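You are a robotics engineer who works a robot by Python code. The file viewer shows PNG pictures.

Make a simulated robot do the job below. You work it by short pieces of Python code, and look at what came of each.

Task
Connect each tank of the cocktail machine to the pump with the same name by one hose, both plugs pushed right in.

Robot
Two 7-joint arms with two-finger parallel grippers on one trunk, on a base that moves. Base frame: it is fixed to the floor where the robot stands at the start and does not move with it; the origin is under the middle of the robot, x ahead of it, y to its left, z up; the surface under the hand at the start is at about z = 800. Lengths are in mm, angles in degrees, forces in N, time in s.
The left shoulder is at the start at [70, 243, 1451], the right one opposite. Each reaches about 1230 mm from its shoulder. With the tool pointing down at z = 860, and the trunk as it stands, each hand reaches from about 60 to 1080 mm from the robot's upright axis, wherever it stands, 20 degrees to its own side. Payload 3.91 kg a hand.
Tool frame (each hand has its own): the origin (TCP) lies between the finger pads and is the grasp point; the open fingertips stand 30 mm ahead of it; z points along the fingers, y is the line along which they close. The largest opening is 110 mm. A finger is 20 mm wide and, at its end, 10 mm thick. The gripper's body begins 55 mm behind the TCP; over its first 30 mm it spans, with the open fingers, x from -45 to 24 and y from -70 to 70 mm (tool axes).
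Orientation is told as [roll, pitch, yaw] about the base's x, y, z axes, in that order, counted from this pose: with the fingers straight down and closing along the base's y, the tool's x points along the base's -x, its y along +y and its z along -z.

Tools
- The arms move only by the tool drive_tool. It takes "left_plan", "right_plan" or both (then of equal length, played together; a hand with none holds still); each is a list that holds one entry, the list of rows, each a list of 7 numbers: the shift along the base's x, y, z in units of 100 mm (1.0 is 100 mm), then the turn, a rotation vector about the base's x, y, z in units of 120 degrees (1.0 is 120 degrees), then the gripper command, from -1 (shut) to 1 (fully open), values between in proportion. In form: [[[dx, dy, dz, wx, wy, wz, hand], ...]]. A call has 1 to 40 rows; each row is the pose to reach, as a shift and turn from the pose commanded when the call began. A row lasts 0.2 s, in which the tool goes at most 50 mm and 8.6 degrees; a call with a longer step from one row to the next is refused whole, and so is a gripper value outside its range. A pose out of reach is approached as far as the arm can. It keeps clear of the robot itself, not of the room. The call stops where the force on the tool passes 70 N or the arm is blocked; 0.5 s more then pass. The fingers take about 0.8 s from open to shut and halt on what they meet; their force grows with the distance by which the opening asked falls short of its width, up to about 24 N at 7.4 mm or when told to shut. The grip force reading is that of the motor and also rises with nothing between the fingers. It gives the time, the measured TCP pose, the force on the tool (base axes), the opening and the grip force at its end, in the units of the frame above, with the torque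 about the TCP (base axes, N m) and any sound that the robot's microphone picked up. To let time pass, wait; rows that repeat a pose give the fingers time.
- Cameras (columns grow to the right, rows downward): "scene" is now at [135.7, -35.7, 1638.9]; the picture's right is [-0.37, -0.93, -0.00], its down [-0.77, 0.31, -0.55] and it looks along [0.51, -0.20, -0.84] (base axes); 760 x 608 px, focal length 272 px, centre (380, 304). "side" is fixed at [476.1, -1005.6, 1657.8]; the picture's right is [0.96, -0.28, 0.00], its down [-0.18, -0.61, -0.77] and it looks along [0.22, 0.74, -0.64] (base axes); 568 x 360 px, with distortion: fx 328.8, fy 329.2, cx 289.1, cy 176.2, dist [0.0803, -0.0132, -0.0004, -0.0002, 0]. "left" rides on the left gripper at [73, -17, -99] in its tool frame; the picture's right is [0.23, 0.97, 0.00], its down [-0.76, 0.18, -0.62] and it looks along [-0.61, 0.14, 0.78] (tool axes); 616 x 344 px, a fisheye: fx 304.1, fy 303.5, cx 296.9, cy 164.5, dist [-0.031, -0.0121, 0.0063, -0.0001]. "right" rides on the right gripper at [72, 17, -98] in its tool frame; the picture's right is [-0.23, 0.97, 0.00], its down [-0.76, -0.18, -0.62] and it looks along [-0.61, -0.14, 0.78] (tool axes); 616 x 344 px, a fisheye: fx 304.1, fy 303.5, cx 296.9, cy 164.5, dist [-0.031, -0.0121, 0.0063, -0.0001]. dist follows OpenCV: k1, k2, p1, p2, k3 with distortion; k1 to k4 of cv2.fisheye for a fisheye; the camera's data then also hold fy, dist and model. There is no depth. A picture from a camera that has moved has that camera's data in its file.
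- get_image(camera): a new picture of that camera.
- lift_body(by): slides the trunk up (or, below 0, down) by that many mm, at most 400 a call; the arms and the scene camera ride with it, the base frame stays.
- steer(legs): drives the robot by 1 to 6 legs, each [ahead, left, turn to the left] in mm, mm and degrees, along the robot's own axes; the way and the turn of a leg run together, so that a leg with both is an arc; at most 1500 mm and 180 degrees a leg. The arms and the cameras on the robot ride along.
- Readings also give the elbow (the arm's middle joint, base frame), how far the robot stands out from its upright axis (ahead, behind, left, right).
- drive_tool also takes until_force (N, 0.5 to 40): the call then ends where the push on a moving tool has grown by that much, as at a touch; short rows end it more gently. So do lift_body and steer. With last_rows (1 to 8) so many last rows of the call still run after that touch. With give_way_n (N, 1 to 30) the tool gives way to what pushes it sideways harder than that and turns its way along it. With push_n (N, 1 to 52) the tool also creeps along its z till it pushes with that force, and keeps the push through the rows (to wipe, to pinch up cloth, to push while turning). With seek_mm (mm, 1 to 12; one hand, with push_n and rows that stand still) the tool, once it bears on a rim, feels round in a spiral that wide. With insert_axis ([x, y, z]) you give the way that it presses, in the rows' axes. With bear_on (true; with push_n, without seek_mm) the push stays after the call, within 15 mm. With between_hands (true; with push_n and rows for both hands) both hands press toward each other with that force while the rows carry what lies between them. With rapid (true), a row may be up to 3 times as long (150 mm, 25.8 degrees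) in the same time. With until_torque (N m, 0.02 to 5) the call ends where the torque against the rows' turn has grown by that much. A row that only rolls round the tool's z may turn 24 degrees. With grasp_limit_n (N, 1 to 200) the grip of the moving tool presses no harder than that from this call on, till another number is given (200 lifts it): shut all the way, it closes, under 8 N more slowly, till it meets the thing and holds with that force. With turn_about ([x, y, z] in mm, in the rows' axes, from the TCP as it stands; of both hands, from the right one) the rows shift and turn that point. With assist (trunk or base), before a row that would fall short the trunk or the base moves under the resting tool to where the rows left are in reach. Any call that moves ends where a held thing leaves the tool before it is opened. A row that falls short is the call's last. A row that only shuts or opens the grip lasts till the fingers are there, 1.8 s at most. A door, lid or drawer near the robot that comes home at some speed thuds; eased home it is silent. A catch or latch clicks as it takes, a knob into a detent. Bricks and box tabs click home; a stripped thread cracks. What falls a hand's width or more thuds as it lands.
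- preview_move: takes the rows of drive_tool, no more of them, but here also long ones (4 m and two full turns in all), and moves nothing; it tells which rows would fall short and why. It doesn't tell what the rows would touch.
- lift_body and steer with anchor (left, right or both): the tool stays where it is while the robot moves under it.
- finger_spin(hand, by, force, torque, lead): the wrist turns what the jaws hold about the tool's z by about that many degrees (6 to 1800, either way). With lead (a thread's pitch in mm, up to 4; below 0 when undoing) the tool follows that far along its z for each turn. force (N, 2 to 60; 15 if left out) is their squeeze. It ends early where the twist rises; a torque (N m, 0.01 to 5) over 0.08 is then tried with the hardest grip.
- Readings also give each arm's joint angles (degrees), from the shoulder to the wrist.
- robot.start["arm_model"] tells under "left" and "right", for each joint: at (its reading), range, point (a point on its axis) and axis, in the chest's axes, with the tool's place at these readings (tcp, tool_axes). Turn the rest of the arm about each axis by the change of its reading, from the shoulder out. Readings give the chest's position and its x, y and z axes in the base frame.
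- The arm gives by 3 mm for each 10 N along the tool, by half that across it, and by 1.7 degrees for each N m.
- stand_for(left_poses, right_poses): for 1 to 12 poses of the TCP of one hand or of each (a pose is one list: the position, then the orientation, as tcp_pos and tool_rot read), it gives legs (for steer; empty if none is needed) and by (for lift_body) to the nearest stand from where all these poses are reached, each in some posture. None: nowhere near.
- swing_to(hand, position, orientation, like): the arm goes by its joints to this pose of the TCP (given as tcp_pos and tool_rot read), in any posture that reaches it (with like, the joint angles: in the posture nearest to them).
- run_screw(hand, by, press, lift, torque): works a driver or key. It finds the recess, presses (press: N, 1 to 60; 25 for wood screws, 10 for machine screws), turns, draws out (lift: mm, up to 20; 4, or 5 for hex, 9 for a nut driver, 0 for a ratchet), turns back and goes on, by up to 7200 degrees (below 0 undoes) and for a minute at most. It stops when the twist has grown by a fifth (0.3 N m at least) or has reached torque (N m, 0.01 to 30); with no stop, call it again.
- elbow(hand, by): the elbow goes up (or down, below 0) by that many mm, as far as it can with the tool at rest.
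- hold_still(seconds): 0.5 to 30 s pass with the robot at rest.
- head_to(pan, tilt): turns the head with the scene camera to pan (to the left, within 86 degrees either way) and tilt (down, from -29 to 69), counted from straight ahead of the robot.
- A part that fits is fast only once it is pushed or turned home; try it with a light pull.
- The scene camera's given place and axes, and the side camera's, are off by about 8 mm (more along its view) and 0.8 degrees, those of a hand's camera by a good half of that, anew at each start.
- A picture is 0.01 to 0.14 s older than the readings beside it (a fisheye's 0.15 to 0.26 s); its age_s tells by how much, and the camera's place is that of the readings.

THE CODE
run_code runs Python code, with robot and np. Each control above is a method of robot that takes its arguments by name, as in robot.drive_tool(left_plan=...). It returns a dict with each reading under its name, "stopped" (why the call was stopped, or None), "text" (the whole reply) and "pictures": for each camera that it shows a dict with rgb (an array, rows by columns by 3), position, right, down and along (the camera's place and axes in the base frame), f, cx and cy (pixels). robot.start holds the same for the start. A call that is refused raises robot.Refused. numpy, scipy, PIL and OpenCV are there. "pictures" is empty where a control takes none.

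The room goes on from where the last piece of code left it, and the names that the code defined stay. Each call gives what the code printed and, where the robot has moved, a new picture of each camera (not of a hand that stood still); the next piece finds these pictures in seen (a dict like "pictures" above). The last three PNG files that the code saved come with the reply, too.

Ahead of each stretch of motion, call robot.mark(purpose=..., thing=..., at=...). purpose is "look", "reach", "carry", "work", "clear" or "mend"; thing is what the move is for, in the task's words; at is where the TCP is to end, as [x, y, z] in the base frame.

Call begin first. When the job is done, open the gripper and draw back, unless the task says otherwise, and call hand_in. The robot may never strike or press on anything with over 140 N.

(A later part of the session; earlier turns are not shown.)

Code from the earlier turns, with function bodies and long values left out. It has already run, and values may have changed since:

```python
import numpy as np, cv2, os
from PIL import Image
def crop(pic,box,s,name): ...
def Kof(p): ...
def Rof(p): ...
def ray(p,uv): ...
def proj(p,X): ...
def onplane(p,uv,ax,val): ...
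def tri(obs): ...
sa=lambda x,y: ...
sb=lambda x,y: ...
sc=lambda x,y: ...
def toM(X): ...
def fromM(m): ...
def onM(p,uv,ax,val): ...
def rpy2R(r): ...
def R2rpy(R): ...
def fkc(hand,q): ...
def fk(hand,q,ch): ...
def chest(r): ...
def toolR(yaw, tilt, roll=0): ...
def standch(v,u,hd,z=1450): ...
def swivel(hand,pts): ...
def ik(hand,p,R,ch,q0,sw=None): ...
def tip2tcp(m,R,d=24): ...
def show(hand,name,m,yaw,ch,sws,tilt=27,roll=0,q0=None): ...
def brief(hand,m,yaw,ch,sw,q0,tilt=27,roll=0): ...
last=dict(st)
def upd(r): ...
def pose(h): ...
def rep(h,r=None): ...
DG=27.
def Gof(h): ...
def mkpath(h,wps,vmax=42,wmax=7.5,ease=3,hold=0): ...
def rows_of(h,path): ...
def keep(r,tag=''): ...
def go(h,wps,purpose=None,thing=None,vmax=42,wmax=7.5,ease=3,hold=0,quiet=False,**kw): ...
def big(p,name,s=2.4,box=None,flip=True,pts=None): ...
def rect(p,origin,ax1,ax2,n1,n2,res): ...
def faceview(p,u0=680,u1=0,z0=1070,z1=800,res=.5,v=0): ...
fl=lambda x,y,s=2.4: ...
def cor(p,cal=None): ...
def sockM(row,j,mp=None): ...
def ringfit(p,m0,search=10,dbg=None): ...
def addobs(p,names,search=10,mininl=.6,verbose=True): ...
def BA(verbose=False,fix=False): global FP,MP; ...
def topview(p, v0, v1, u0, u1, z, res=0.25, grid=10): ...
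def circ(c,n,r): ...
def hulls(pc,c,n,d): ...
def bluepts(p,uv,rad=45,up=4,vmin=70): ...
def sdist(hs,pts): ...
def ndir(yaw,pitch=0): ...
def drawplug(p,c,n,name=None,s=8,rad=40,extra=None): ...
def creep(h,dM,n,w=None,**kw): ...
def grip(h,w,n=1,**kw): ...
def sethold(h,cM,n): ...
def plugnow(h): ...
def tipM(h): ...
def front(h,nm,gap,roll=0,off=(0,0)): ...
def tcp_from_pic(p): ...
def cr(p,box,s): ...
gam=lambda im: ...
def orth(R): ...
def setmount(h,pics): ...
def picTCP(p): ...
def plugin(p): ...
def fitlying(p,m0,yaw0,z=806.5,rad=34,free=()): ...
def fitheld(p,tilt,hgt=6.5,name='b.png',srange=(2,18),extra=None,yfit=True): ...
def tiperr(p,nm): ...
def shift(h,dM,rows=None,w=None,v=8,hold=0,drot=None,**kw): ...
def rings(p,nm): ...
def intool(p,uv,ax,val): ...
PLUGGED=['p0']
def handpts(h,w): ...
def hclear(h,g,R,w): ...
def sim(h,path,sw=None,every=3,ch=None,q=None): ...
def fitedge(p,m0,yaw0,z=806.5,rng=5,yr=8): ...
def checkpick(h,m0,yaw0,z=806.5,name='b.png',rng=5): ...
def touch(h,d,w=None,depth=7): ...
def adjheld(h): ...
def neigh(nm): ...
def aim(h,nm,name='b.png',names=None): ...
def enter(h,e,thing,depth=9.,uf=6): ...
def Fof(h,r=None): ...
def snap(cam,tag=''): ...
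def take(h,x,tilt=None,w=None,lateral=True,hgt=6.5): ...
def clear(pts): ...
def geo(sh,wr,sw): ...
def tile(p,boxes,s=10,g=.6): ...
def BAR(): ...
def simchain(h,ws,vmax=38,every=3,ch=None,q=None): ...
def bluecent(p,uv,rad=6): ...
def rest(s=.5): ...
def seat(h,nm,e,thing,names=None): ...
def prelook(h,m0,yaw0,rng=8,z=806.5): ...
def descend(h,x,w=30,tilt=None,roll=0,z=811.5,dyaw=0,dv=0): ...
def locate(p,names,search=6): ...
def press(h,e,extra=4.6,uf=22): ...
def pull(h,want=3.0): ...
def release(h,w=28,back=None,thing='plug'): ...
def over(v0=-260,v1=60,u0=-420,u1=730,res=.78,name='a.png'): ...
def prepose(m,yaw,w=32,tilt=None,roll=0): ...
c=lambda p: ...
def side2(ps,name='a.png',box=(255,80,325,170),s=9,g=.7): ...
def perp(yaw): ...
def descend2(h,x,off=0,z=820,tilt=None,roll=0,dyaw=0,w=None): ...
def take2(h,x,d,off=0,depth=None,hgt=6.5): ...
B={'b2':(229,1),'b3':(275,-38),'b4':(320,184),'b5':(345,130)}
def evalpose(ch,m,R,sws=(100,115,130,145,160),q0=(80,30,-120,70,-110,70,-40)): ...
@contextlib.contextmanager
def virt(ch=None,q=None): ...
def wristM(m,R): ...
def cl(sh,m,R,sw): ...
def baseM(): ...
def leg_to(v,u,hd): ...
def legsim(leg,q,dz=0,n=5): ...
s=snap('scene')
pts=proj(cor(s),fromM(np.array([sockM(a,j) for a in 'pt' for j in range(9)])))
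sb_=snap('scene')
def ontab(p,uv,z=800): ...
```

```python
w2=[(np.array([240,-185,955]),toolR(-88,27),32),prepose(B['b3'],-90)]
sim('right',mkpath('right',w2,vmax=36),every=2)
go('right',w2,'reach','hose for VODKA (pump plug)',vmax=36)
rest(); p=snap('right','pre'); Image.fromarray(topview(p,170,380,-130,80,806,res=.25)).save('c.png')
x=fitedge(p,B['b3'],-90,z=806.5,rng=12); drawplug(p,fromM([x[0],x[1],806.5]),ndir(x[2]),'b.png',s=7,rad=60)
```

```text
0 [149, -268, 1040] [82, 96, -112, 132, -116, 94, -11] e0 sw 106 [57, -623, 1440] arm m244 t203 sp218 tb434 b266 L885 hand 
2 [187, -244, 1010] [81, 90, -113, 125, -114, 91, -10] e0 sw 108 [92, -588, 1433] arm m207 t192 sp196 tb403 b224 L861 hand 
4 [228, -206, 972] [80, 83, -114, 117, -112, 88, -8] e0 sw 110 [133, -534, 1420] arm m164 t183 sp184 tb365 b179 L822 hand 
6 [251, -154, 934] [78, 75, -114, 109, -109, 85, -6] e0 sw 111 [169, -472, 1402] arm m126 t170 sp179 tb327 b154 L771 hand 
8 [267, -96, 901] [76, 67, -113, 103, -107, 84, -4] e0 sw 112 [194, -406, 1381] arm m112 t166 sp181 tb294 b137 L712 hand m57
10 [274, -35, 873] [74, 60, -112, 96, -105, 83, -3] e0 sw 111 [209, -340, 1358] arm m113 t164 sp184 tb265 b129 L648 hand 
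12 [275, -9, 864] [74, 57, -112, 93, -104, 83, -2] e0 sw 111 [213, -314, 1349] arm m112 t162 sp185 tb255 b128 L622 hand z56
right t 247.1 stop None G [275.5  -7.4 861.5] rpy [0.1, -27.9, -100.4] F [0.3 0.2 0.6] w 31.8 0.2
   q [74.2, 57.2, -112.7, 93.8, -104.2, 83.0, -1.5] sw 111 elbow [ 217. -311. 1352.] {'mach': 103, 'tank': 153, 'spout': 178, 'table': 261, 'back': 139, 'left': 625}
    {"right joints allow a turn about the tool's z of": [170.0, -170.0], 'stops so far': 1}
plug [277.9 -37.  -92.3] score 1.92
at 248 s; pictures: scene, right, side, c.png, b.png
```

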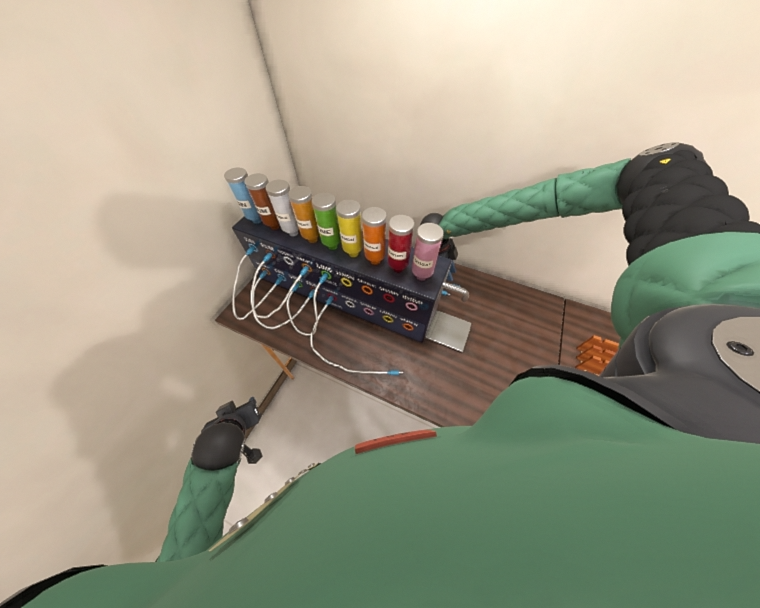

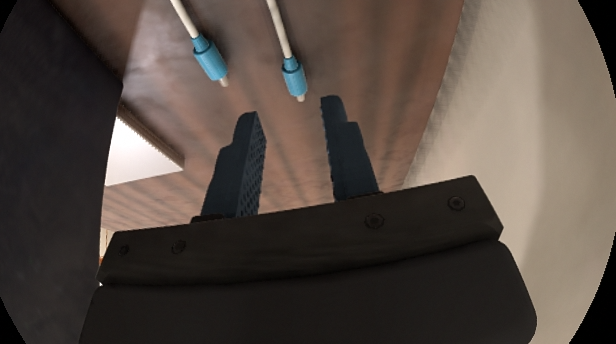

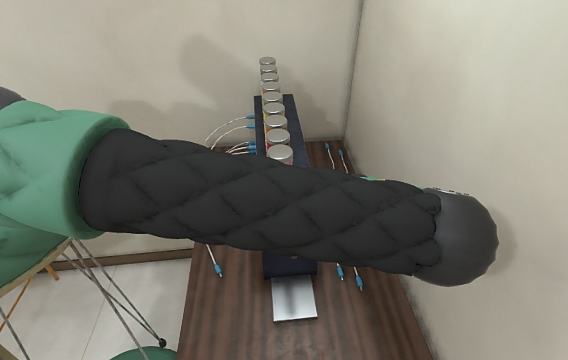

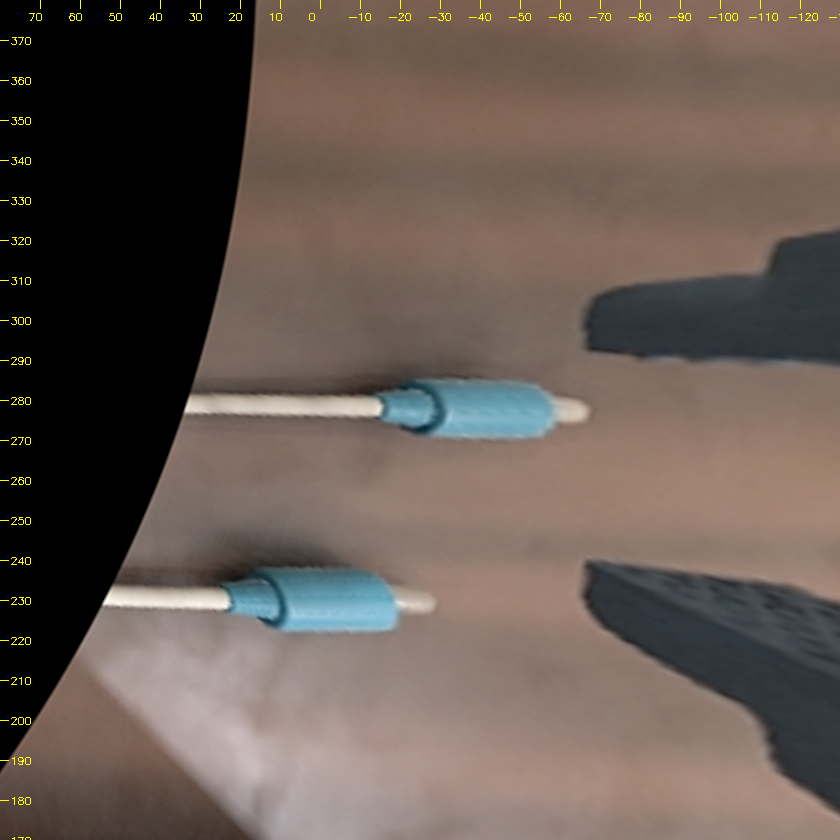

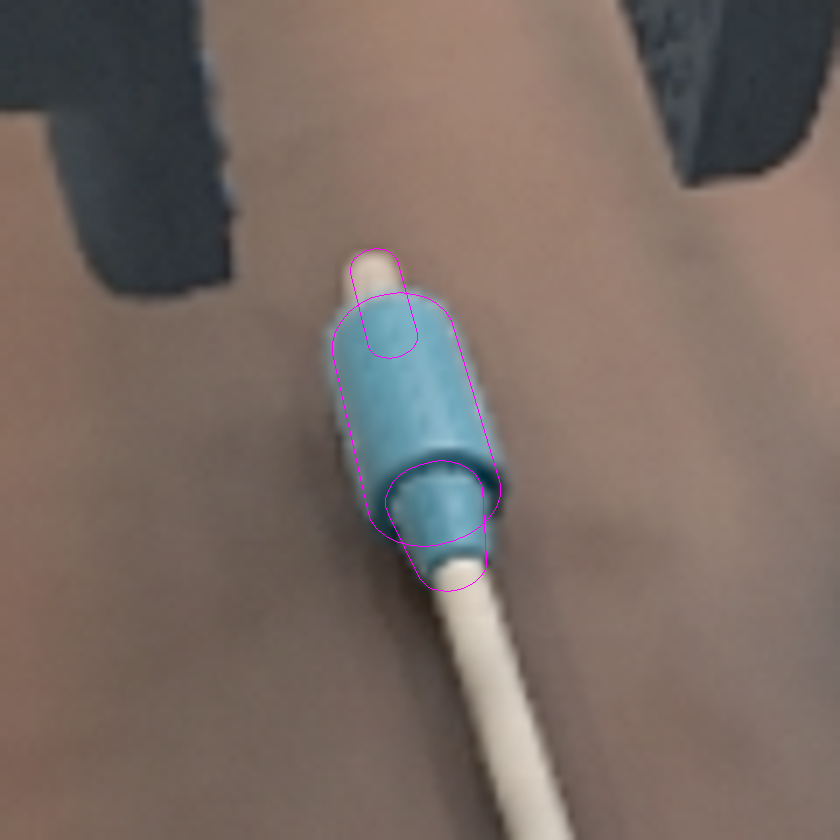

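```python
print('corner',ontab(cor(p),(122,88)), 'b2',fitedge(p,[231,0],-90,z=806.5,rng=8))
x[2]=-91.5
descend('right',x,w=32); rest(); q=take('right',x)
```

```text
plug [230.4   0.1 -90.8] score 1.93
corner [152.   -1.4 800. ] b2 [230.4   0.1 -90.8]
plug [279.3 -36.4 -91.9] score 1.57
needed shift [ 0.3 -3.4  0. ] along 3.4 yaw diff -0.5 G [279.1 -31.4 811.2]
right t 252.4 stop stopped in row 7 (right hand): the force on the tool changed by as much as was asked; the commanded pose now lies on the row's line, as far along as the tool got G [276.8 -34.8 806.8] rpy [-0.1, -27.9, -101.6] F [0.1 0.  0.2] w 31.8 0.0
   q [69.9, 56.7, -112.9, 90.0, -105.3, 78.7, -1.9] sw 114 elbow [ 211. -315. 1326.] {'mach': 99, 'tank': 160, 'spout': 167, 'table': 207, 'back': 132, 'left': 651}
right t 253.2 stop None G [276.2 -34.3 807.8] rpy [-0.3, -27.9, -101.4] F [-1.1 -1.1  1.1] w 12.5 23.6
   q [69.9, 56.6, -112.9, 89.9, -105.2, 78.8, -2.0] sw 114 elbow [ 214. -311. 1325.] {'mach': 99, 'tank': 160, 'spout': 167, 'table': 207, 'back': 132, 'left': 650}
    {'left_mean force': [0.19, 0.17, -0.26], 'right_mean force': [-0.01, -0.06, -0.22], "right joints allow a turn about the tool's z of": [170.0, -170.0], 'stops so far': 1}
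held s 12.25 dy -0.75 score 8.96 [-3.9 -0.8 30. ]
at 253 s; pictures: scene, right, side, a.png, b.png
```

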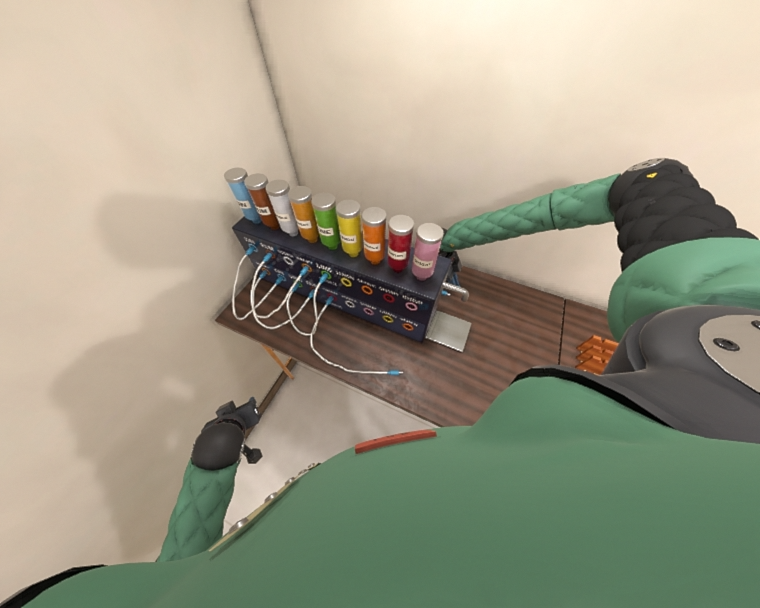

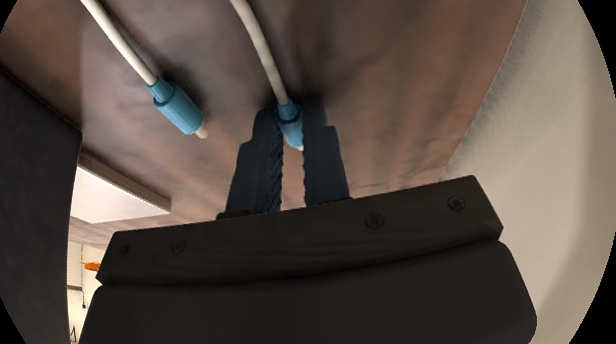

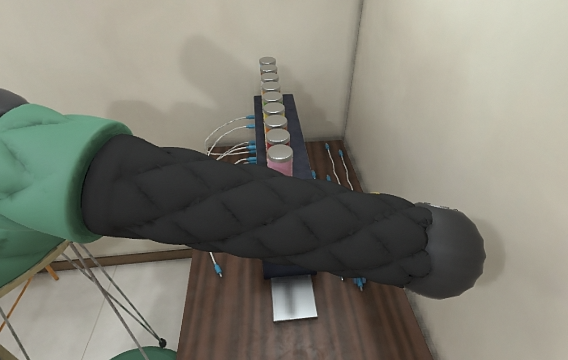

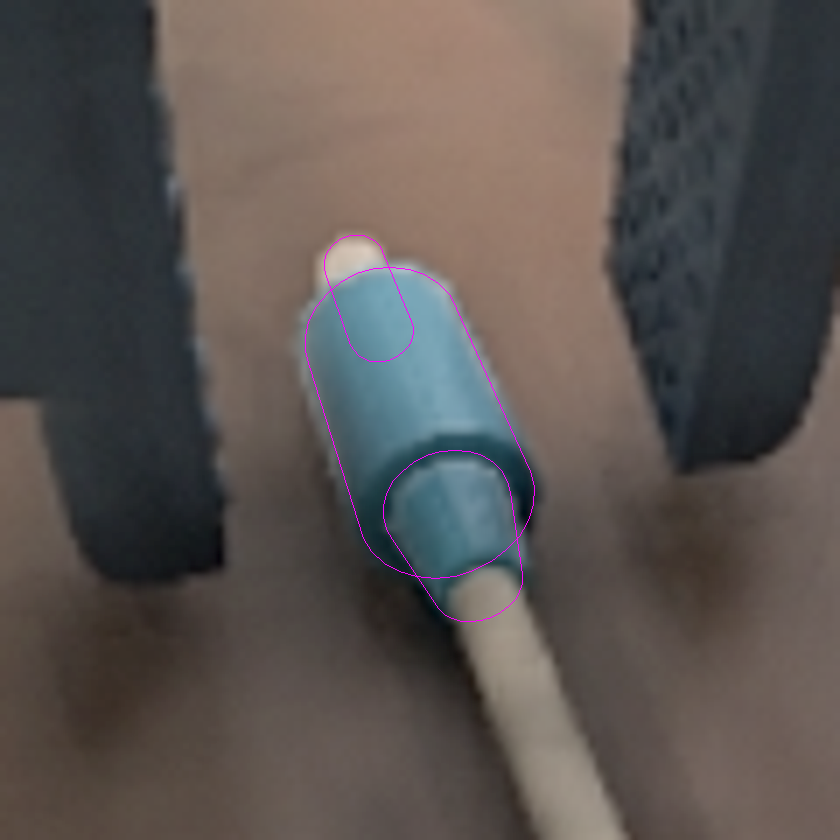

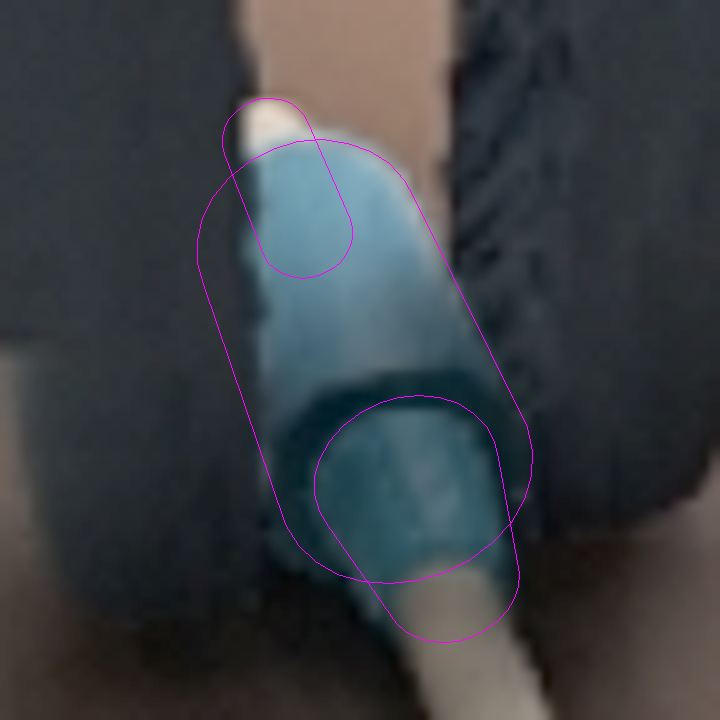

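```python
SS=(-750,-125,45); CC=(-530,-100,45)
g0=Gof('right')
wA=[(g0+[0,-14,40],None,None),(np.array([274,-160,960]),toolR(-90,26),None),(np.array([255,-265,1130]),toolR(-88,21),None),(np.array([205,-285,1255]),toolR(-84,18),None)]
qA=sim('right',mkpath('right',wA,vmax=36),every=2); leg=leg_to(*SS); print(leg); legsim(leg,qA,n=2)
g,R=front('right','p5',10,roll=8)
wB=[(np.array([-68,-225,1205]),toolR(-68,20),None),(np.array([-75,-70,1110]),toolR(-42,24),None),(np.array([-68,150,965]),toolR(-10,28,5),None),(g+[-20,-8,4],R,None),(g,R,None)]
with virt(standch(*SS,1450),qA):
    print('at S',Gof('right')); qB=sim('right',mkpath('right',wB,vmax=34),every=2)
```

```text
0 [281, -34, 815] [70, 57, -113, 90, -105, 79, -3] e0 sw 114 [210, -317, 1329] arm m111 t172 sp178 tb207 b119 L648 hand z8 b55
2 [280, -58, 866] [74, 62, -112, 96, -105, 83, -3] e0 sw 112 [207, -357, 1358] arm m120 t176 sp189 tb258 b119 L671 hand z58 b55
4 [278, -109, 913] [77, 70, -112, 103, -106, 85, -5] e0 sw 111 [190, -422, 1386] arm m129 t182 sp198 tb306 b123 L725 hand b58
6 [274, -160, 960] [79, 78, -112, 109, -108, 87, -8] e0 sw 109 [161, -488, 1410] arm m163 t196 sp215 tb355 b129 L779 hand 
8 [270, -202, 1014] [82, 86, -110, 115, -108, 90, -12] e0 sw 106 [124, -547, 1428] arm m219 t219 sp248 tb411 b134 L827 hand 
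10 [264, -240, 1071] [85, 93, -106, 119, -107, 93, -17] e0 sw 102 [80, -599, 1439] arm m284 t250 sp297 tb472 b141 L872 hand 
12 [254, -266, 1135] [88, 99, -102, 123, -105, 98, -22] e0 sw 97 [39, -637, 1444] arm m349 t288 sp355 tb537 b152 L904 hand 
14 [232, -280, 1199] [92, 103, -97, 127, -101, 104, -26] e0 sw 92 [6, -663, 1443] arm m409 t323 sp409 tb604 b176 L924 hand 
16 [208, -285, 1249] [94, 106, -92, 131, -98, 108, -27] e0 sw 88 [-13, -676, 1440] arm m455 t352 sp452 tb640 b202 L933 hand 
17 [205, -285, 1255] [95, 106, -92, 131, -97, 109, -27] e0 sw 88 [-15, -677, 1440] arm m460 t356 sp457 tb640 b205 L933 hand 
[-175.3285456439618, 138.91726249094307, -0.10000000000000142]
-528 -99  r G[199, -284, 1264] el[-15, -673, 1443] m468 t360 tb643 L933  l G[-409, 389, 889] el[-960, 116, 1003] m495 t527 tb379 L431 z80
-639 -112  r G[87, -298, 1264] el[-126, -687, 1443] m474 t359 tb643 L946  l G[-520, 376, 889] el[-1071, 104, 1003] m606 t638 tb466 L444 z80
-750 -125  r G[-24, -312, 1264] el[-238, -700, 1443] m482 t375 tb643 L960  l G[-630, 363, 889] el[-1182, 91, 1003] m717 t749 tb562 L457 z80
at S [ -23.8 -311.6 1264.8]
0 [-27, -307, 1261] [94, 106, -92, 132, -98, 109, -27] e0 sw 88 [-235, -699, 1444] arm m477 t370 sp469 tb644 b439 L955 hand 
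2 [-52, -269, 1235] [93, 103, -95, 136, -100, 106, -27] e0 sw 90 [-210, -681, 1447] arm m438 t333 sp441 tb640 b473 L916 hand 
4 [-69, -216, 1199] [90, 96, -98, 138, -104, 103, -27] e0 sw 93 [-163, -642, 1449] arm m389 t285 sp407 tb603 b502 L863 hand 
6 [-73, -160, 1165] [87, 88, -100, 137, -109, 101, -29] e0 sw 96 [-110, -586, 1446] arm m343 t241 sp377 tb566 b513 L807 hand 
8 [-75, -103, 1130] [85, 80, -103, 135, -114, 99, -31] e0 sw 97 [-66, -523, 1436] arm m306 t210 sp354 tb529 b469 L754 hand 
10 [-75, -45, 1094] [83, 72, -104, 133, -120, 96, -33] e0 sw 99 [-36, -462, 1422] arm m278 t195 sp333 tb492 b439 L707 hand 
12 [-74, 12, 1058] [81, 65, -106, 129, -126, 93, -37] e0 sw 99 [-15, -404, 1405] arm m254 t186 sp314 tb454 b418 L664 hand 
14 [-72, 69, 1020] [79, 59, -108, 125, -131, 89, -41] e0 sw 100 [-3, -348, 1386] arm m232 t172 sp292 tb414 b406 L623 hand 
16 [-69, 126, 982] [77, 53, -109, 119, -136, 84, -44] e0 sw 101 [2, -295, 1367] arm m208 t155 sp269 tb374 b401 L582 hand 
18 [-66, 180, 942] [75, 48, -110, 113, -139, 80, -47] e0 sw 101 [0, -246, 1345] arm m183 t137 sp247 tb333 b403 L541 hand m58
20 [-62, 234, 900] [73, 43, -110, 106, -141, 74, -50] e0 sw 102 [-7, -202, 1322] arm m158 t122 sp227 tb290 b410 L502 hand m55
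22 [-41, 271, 876] [72, 39, -110, 99, -141, 70, -53] e0 sw 102 [-13, -173, 1309] arm m133 t107 sp212 tb266 b416 L470 hand m35 pl38
23 [-34, 272, 875] [72, 39, -110, 98, -141, 69, -53] e0 sw 102 [-13, -172, 1309] arm m129 t104 sp210 tb265 b416 L468 hand m28 t56 pl34
at 253 s; pictures: none, as the robot has not moved
```

```python
robot.mark(purpose='carry',thing='hose for VODKA (pump plug)',at=(fromM(g)-R[:,2]*DG).round(1).tolist())
go('right',wA,vmax=36)
r=upd(robot.steer(legs=[[leg[0],leg[1],0]])); print(r['stopped'],baseM()); rep('right',r)
s=over(-260,420,-520,730,res=1.0)
```

```text
right t 257.6 stop None G [ 203.6 -286.3 1253.4] rpy [0.2, -18.4, -94.3] F [-0.5  0.3  0.2] w 12.5 23.8
   q [93.0, 106.0, -90.7, 131.4, -97.6, 108.6, -26.6] sw 88 elbow [ -10. -673. 1441.] {'mach': 466, 'tank': 359, 'spout': 460, 'table': 644, 'back': 222, 'left': 939}
    {"right joints allow a turn about the tool's z of": [200.0, -140.0], 'stops so far': 1}
None (np.float64(-754.5366274088881), np.float64(-133.75596397327723), np.float64(45.3))
right t 259.9 stop None G [ -26.  -313.8 1254.5] rpy [0.4, -18.2, -94.2] F [ 0.1  0.4 -0.4] w 12.5 24.7
   q [93.0, 106.1, -90.6, 131.6, -97.6, 108.6, -26.5] sw 88 elbow [-236. -707. 1441.] {'mach': 484, 'tank': 381, 'spout': 475, 'table': 644, 'back': 451, 'left': 967}
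    {'stops so far': 1}
at 260 s; pictures: scene, right, left, side, a.png
```

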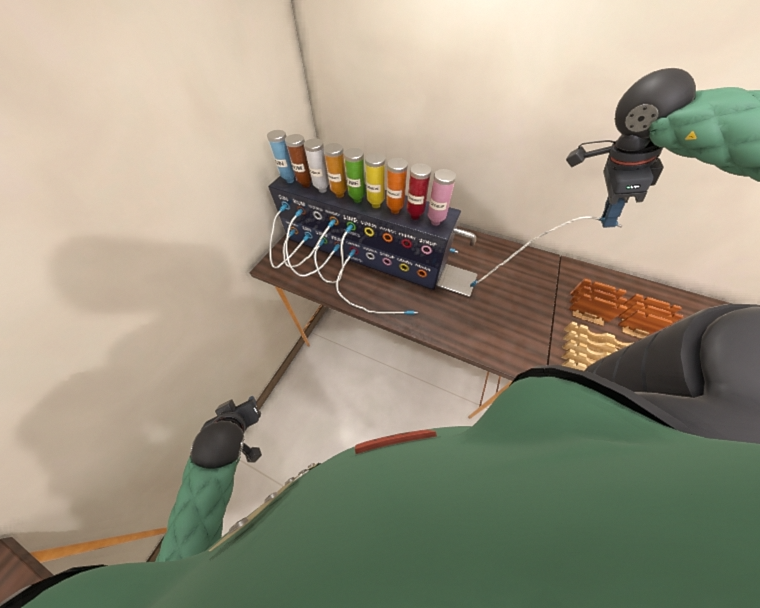

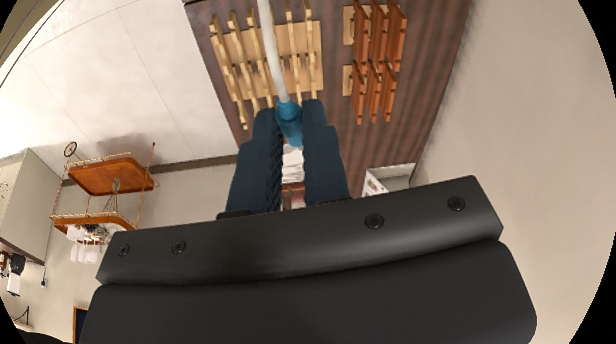

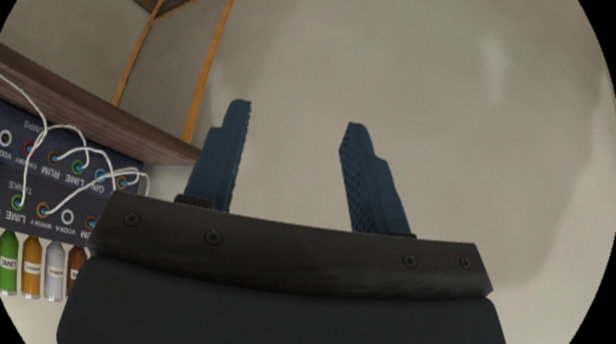

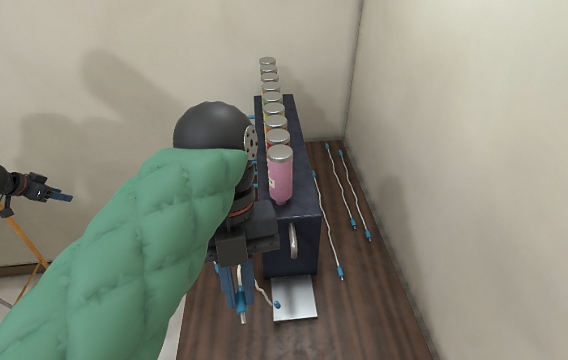

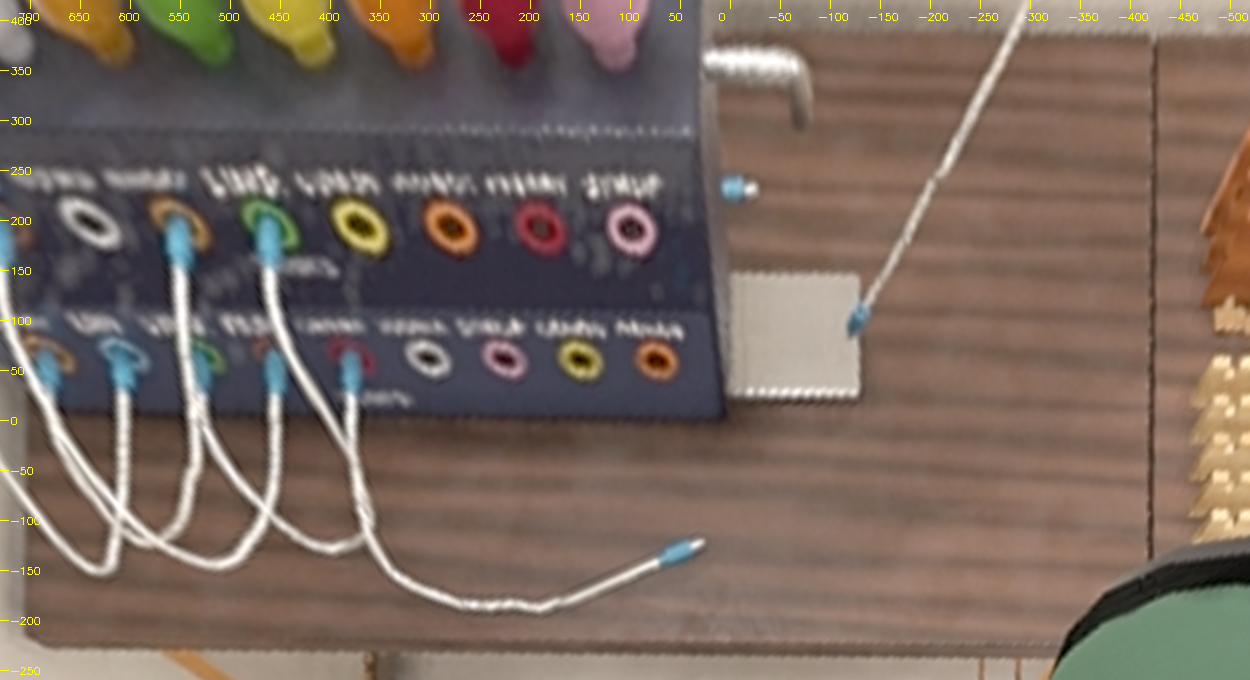

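```python
s=snap('scene'); sd=snap('side')
big(s,'a.png',s=4,box=(440,180,640,380),flip=False); big(sd,'b.png',s=4,box=(180,200,340,360),flip=False)
```

```text
at 263 s; pictures: a.png, b.png
```

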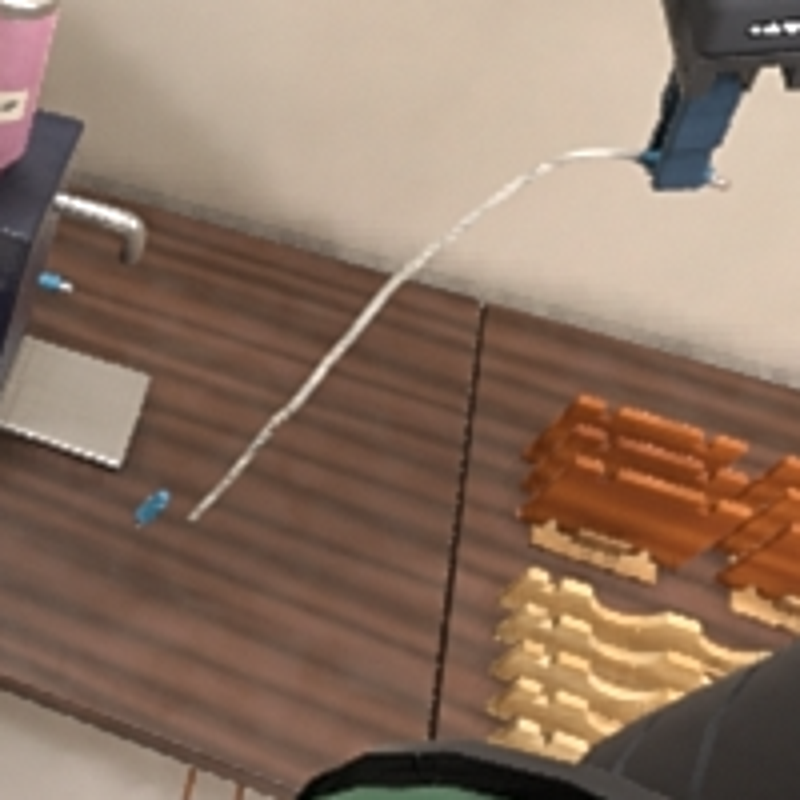

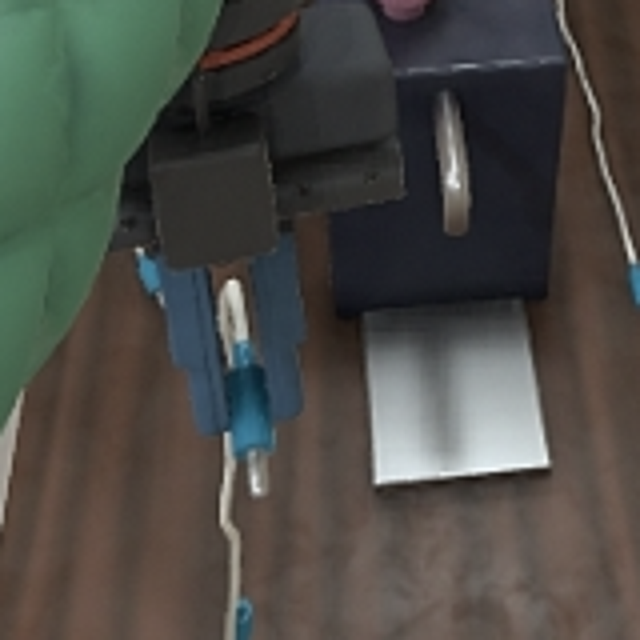

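```python
ims=[]
for i in range(4):
    s=snap('scene'); ims.append(np.array(Image.fromarray(s['rgb']).crop((450,260,540,350)).resize((360,360),Image.BICUBIC))); print(s.get('age_s'))
Image.fromarray(np.concatenate(ims,1)).save('a.png')
```

```text
0.028
0.028
0.051
0.042
at 266 s; pictures: a.png
```

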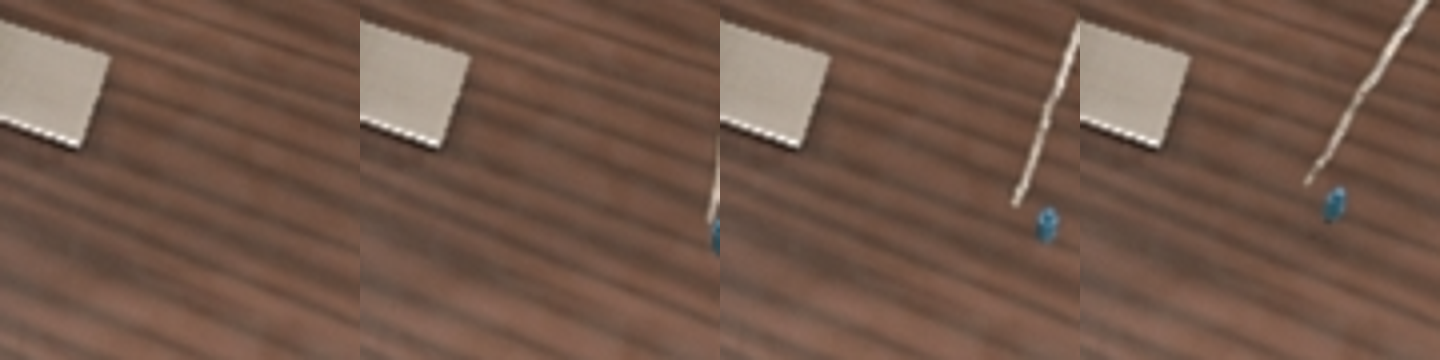

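```python
g,R=front('right','p5',10,roll=8)
wB=[(np.array([-68,-235,1200]),toolR(-68,20),None),(np.array([-75,-70,1105]),toolR(-42,24),None),(np.array([-68,150,965]),toolR(-10,28,5),None),(g+[-20,-8,4],R,None),(g,R,None)]
go('right',wB,'carry','hose for VODKA (pump plug)',vmax=34)
rest(.8); s=over(); p,e=aim('right','p5')
```

```text
right t 272.2 stop None G [-35.4 272.6 873.7] rpy [9.0, -27.4, -15.0] F [ 0.5 -0.6 -0.3] w 12.5 23.9
   q [71.7, 39.8, -107.9, 98.3, -140.9, 70.4, -53.9] sw 101 elbow [ -17. -185. 1303.] {'mach': 138, 'tank': 115, 'spout': 215, 'table': 271, 'back': 425, 'left': 472}
    {"right joints allow a turn about the tool's z of": [260.0, -140.0], 'stops so far': 1}
rings ['p2', 'p4', 'p6', 'p7', 'p8'] fit [ 0.69 -2.58 -0.55  0.15 -0.    0.02] rms 0.04
tip - socket [-9.33 -1.13 -2.45] yaw -0.0 pitch -0.1
at 273 s; pictures: scene, right, side, a.png, b.png
```

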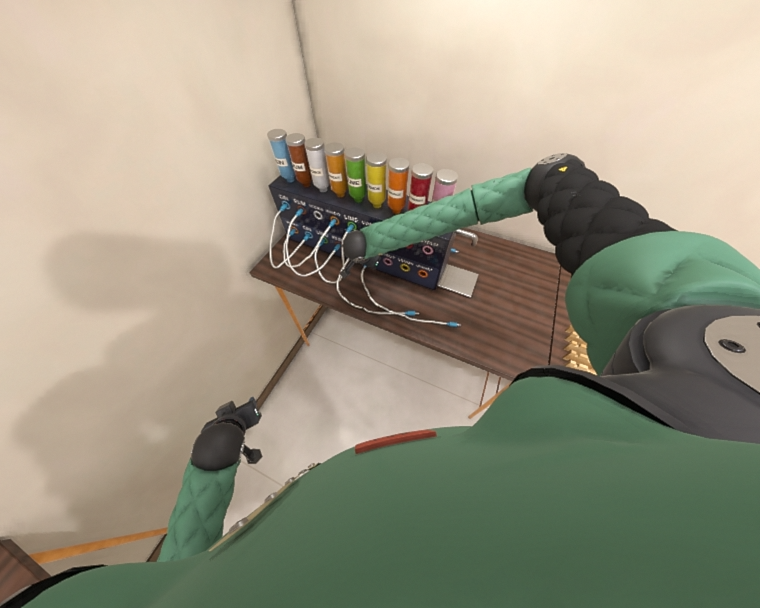

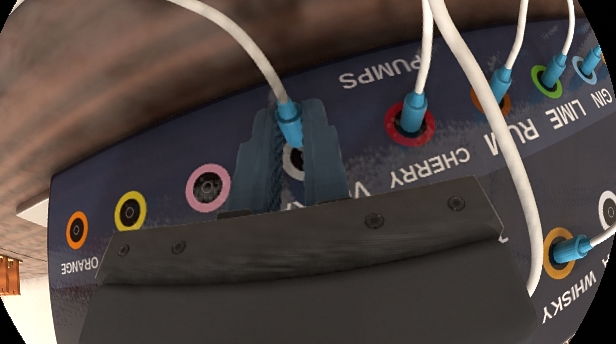

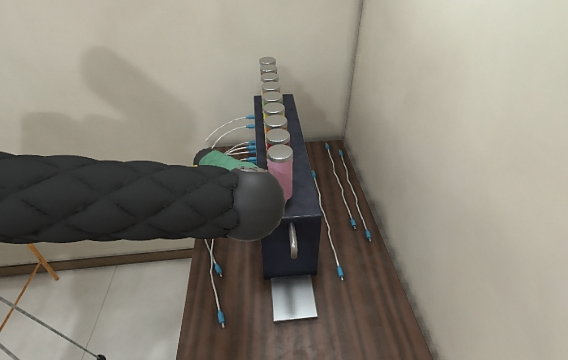

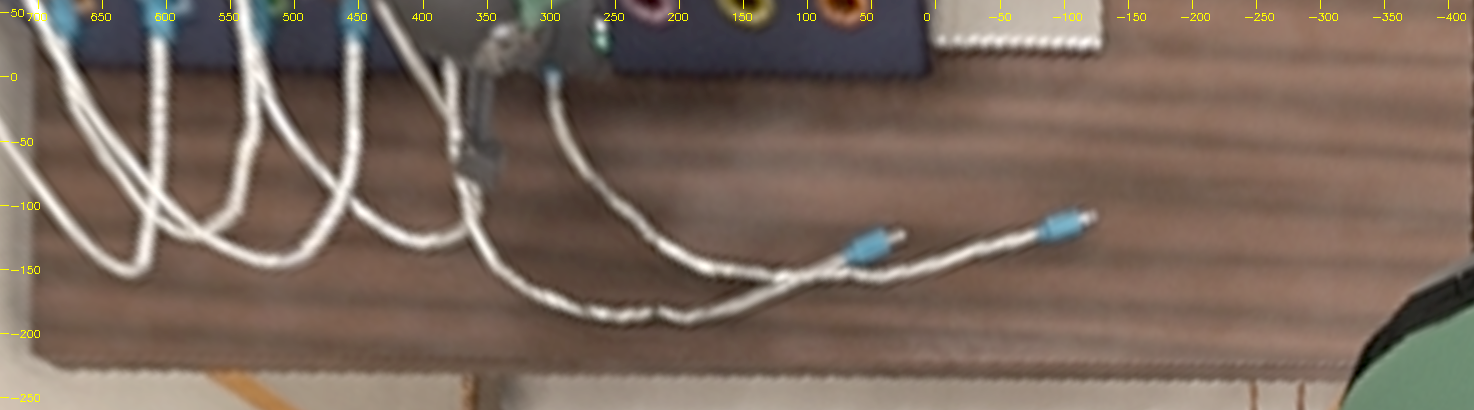

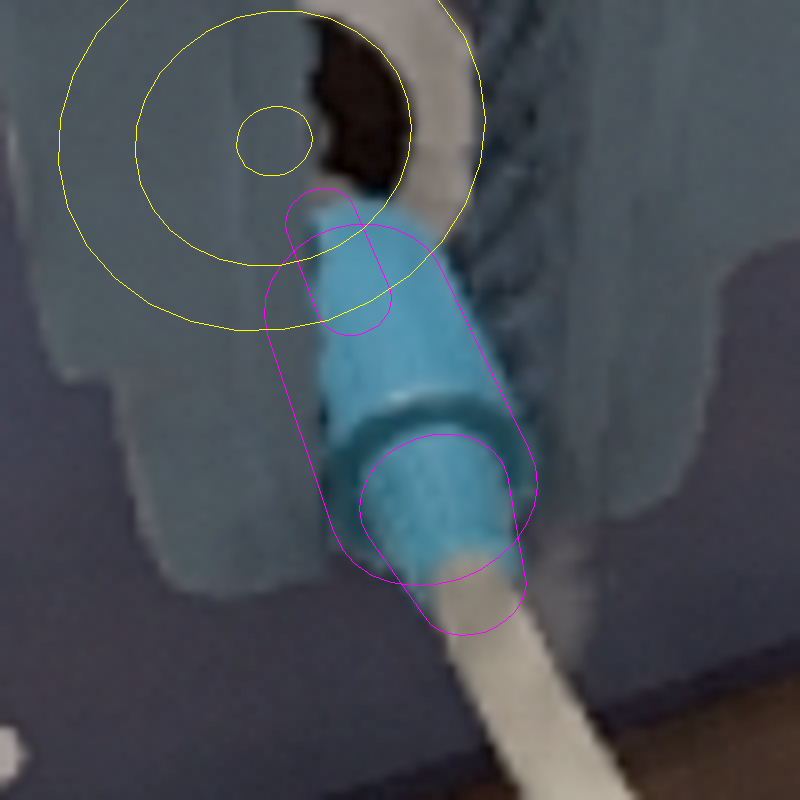

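```python
ok=seat('right','p5',e,'VODKA pump plug'); print(ok)
```

```text
right t 275.8 stop stopped in row 10 (right hand): the force on the tool changed by as much as was asked; the commanded pose now lies on the row's line, as far along as the tool got G [-18.5 272.2 877.1] rpy [8.9, -27.3, -14.8] F [-2.6  2.5 -1. ] w 12.5 23.6
   q [72.1, 40.3, -107.7, 97.2, -140.2, 69.2, -55.6] sw 101 elbow [ -14. -185. 1304.] {'mach': 127, 'tank': 107, 'spout': 210, 'table': 274, 'back': 423, 'left': 472}
    {"right joints allow a turn about the tool's z of": [260.0, -140.0], 'stops so far': 1, 'stopped in row 10 (right hand)': "the force on the tool changed by as much as was asked; the commanded pose now lies on the row's line, as far along as the tool got"}
rings ['p2', 'p4', 'p6', 'p7', 'p8'] fit [ 0.68 -2.45 -1.72  0.17 -0.   -0.05] rms 0.04
tip - socket [ 6.72 -0.04  0.78] yaw 0.2 pitch -0.2
right t 278.2 stop None G [-12.3 273.7 876.5] rpy [8.8, -26.9, -14.7] F [-13.2  -0.3  -1.1] w 12.5 23.6
   q [72.2, 40.5, -107.5, 96.4, -139.3, 68.4, -56.7] sw 101 elbow [ -16. -189. 1303.] {'mach': 122, 'tank': 104, 'spout': 210, 'table': 277, 'back': 424, 'left': 470}
    {"right joints allow a turn about the tool's z of": [260.0, -130.0], 'heard': 'snap', 'stops so far': 1}
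right t 279.3 stop None G [-12.3 273.7 876.1] rpy [8.9, -27.5, -14.9] F [ 2.   2.  -2.1] w 12.5 24.4
   q [72.1, 40.4, -107.5, 96.6, -140.2, 68.9, -56.0] sw 101 elbow [ -14. -188. 1306.] {'mach': 122, 'tank': 104, 'spout': 208, 'table': 274, 'back': 422, 'left': 471}
    {'left_mean force': [-0.17, 0.2, -0.58], 'right_mean force': [1.63, 1.46, -1.18], "right joints allow a turn about the tool's z of": [260.0, -140.0], 'stops so far': 1}
rings ['p2', 'p3', 'p4', 'p6', 'p7', 'p8'] fit [-0.01 -1.53 -1.24  0.19 -0.    0.01] rms 0.03
tip - socket [12.8  -0.01  0.32] yaw 0.1 pitch -0.1
True
at 279 s; pictures: scene, right, side, b.png
```

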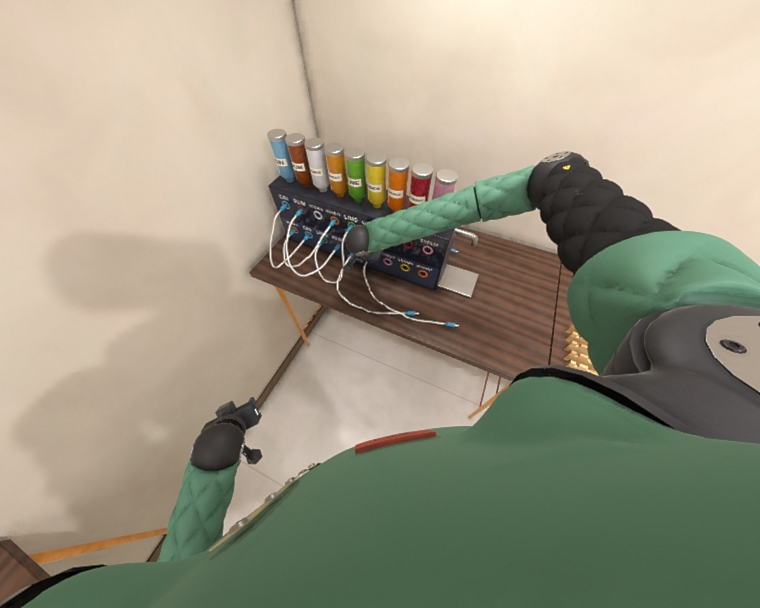

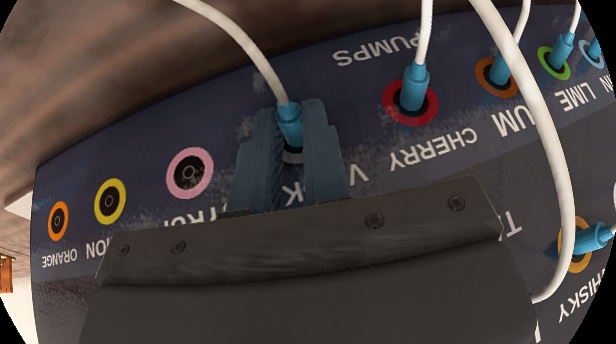

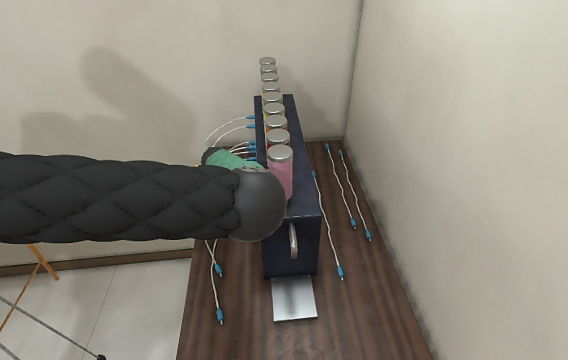

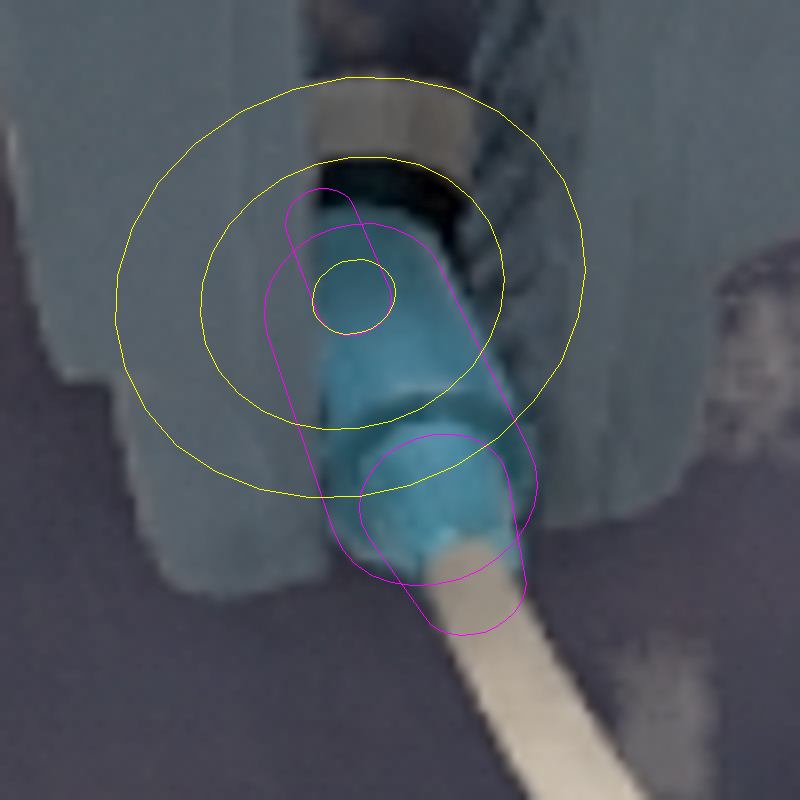

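```python
def findplug(m0,rad=40,p=None):
    p=p or snap('scene'); res=.5; im=topview(p,m0[0]-rad,m0[0]+rad,m0[1]-rad,m0[1]+rad,806.5,res=res,grid=0).astype(float)
    wgt=np.clip(im[...,2]-im[...,0]-15,0,None); yy,xx=np.mgrid[:im.shape[0],:im.shape[1]]
    V=m0[0]+rad-yy*res; U=m0[1]+rad-xx*res; W=wgt.sum(); c=np.array([(V*wgt).sum(),(U*wgt).sum()])/W
    D=np.stack([V-c[0],U-c[1]],-1).reshape(-1,2); C=(D*wgt.reshape(-1,1)).T@D/W; ev,evec=np.linalg.eigh(C); a=evec[:,1]
    if a[1]>0: a=-a
    c=c+a*3; yaw=np.degrees(np.arctan2(a[1],a[0])); print('plug at',c.round(1),'yaw %.0f'%yaw,'size',np.sqrt(ev).round(1)); return c,yaw
m,yaw=findplug((-117,-92))
assert -95<yaw<-60
release('right',26,thing='VODKA pump plug'); PLUGGED.append('p5'); g0=Gof('right')
w=[(g0+[-24,-4,38],None,None),(np.array([-90,150,935]),toolR(-35,27,3),30),prepose(m,yaw,w=30)]
sim('right',mkpath('right',w),every=3)
go('right',w,'reach','VODKA hose (tank plug)')
p,x=prelook('right',m,yaw)
```

```text
plug at [-119.8  -93.6] yaw -72 size [4.2 8.2]
right t 280.1 stop None G [-13.3 273.3 875.6] rpy [8.9, -27.5, -14.9] F [-0.   0.6  0.1] w 26.0 0.1
   q [72.0, 40.3, -107.5, 96.5, -140.1, 68.8, -56.1] sw 101 elbow [ -17. -187. 1302.] {'mach': 124, 'tank': 106, 'spout': 209, 'table': 273, 'back': 424, 'left': 470}
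0 [-17, 273, 883] [72, 40, -107, 97, -139, 70, -56] e0 sw 101 [-17, -185, 1308] arm m119 t101 sp207 tb273 b420 L467 hand m11 t39 pl3
3 [-66, 229, 929] [74, 43, -106, 107, -135, 82, -45] e0 sw 99 [-12, -203, 1321] arm m174 t124 sp242 tb321 b415 L485 hand m55 pl57
6 [-89, 153, 935] [71, 46, -103, 111, -128, 93, -27] e0 sw 97 [-12, -237, 1313] arm m181 t139 sp243 tb328 b415 L515 hand 
9 [-114, 41, 911] [66, 53, -102, 116, -123, 96, -9] e0 sw 97 [-19, -313, 1301] arm m167 t166 sp230 tb303 b422 L593 hand 
12 [-128, -59, 867] [61, 61, -102, 117, -122, 93, 2] e0 sw 101 [-35, -387, 1297] arm m153 t186 sp211 tb259 b438 L677 hand z59
13 [-129, -66, 864] [60, 61, -103, 117, -122, 92, 3] e0 sw 102 [-36, -393, 1297] arm m152 t187 sp209 tb255 b439 L684 hand z56
right t 283.4 stop None G [-129.7  -67.7  862.8] rpy [0.1, -28.4, -82.4] F [ 0.5 -0.   0.2] w 30.6 0.1
   q [59.1, 60.9, -101.7, 117.3, -122.5, 92.9, 3.4] sw 101 elbow [ -34. -392. 1292.] {'mach': 163, 'tank': 198, 'spout': 219, 'table': 261, 'back': 443, 'left': 688}
    {"right joints allow a turn about the tool's z of": [190.0, -180.0], 'stops so far': 1}
plug [-118.3  -92.4  -74.2] score 2.13
at 284 s; pictures: scene, right, side, b.png, a.png
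```

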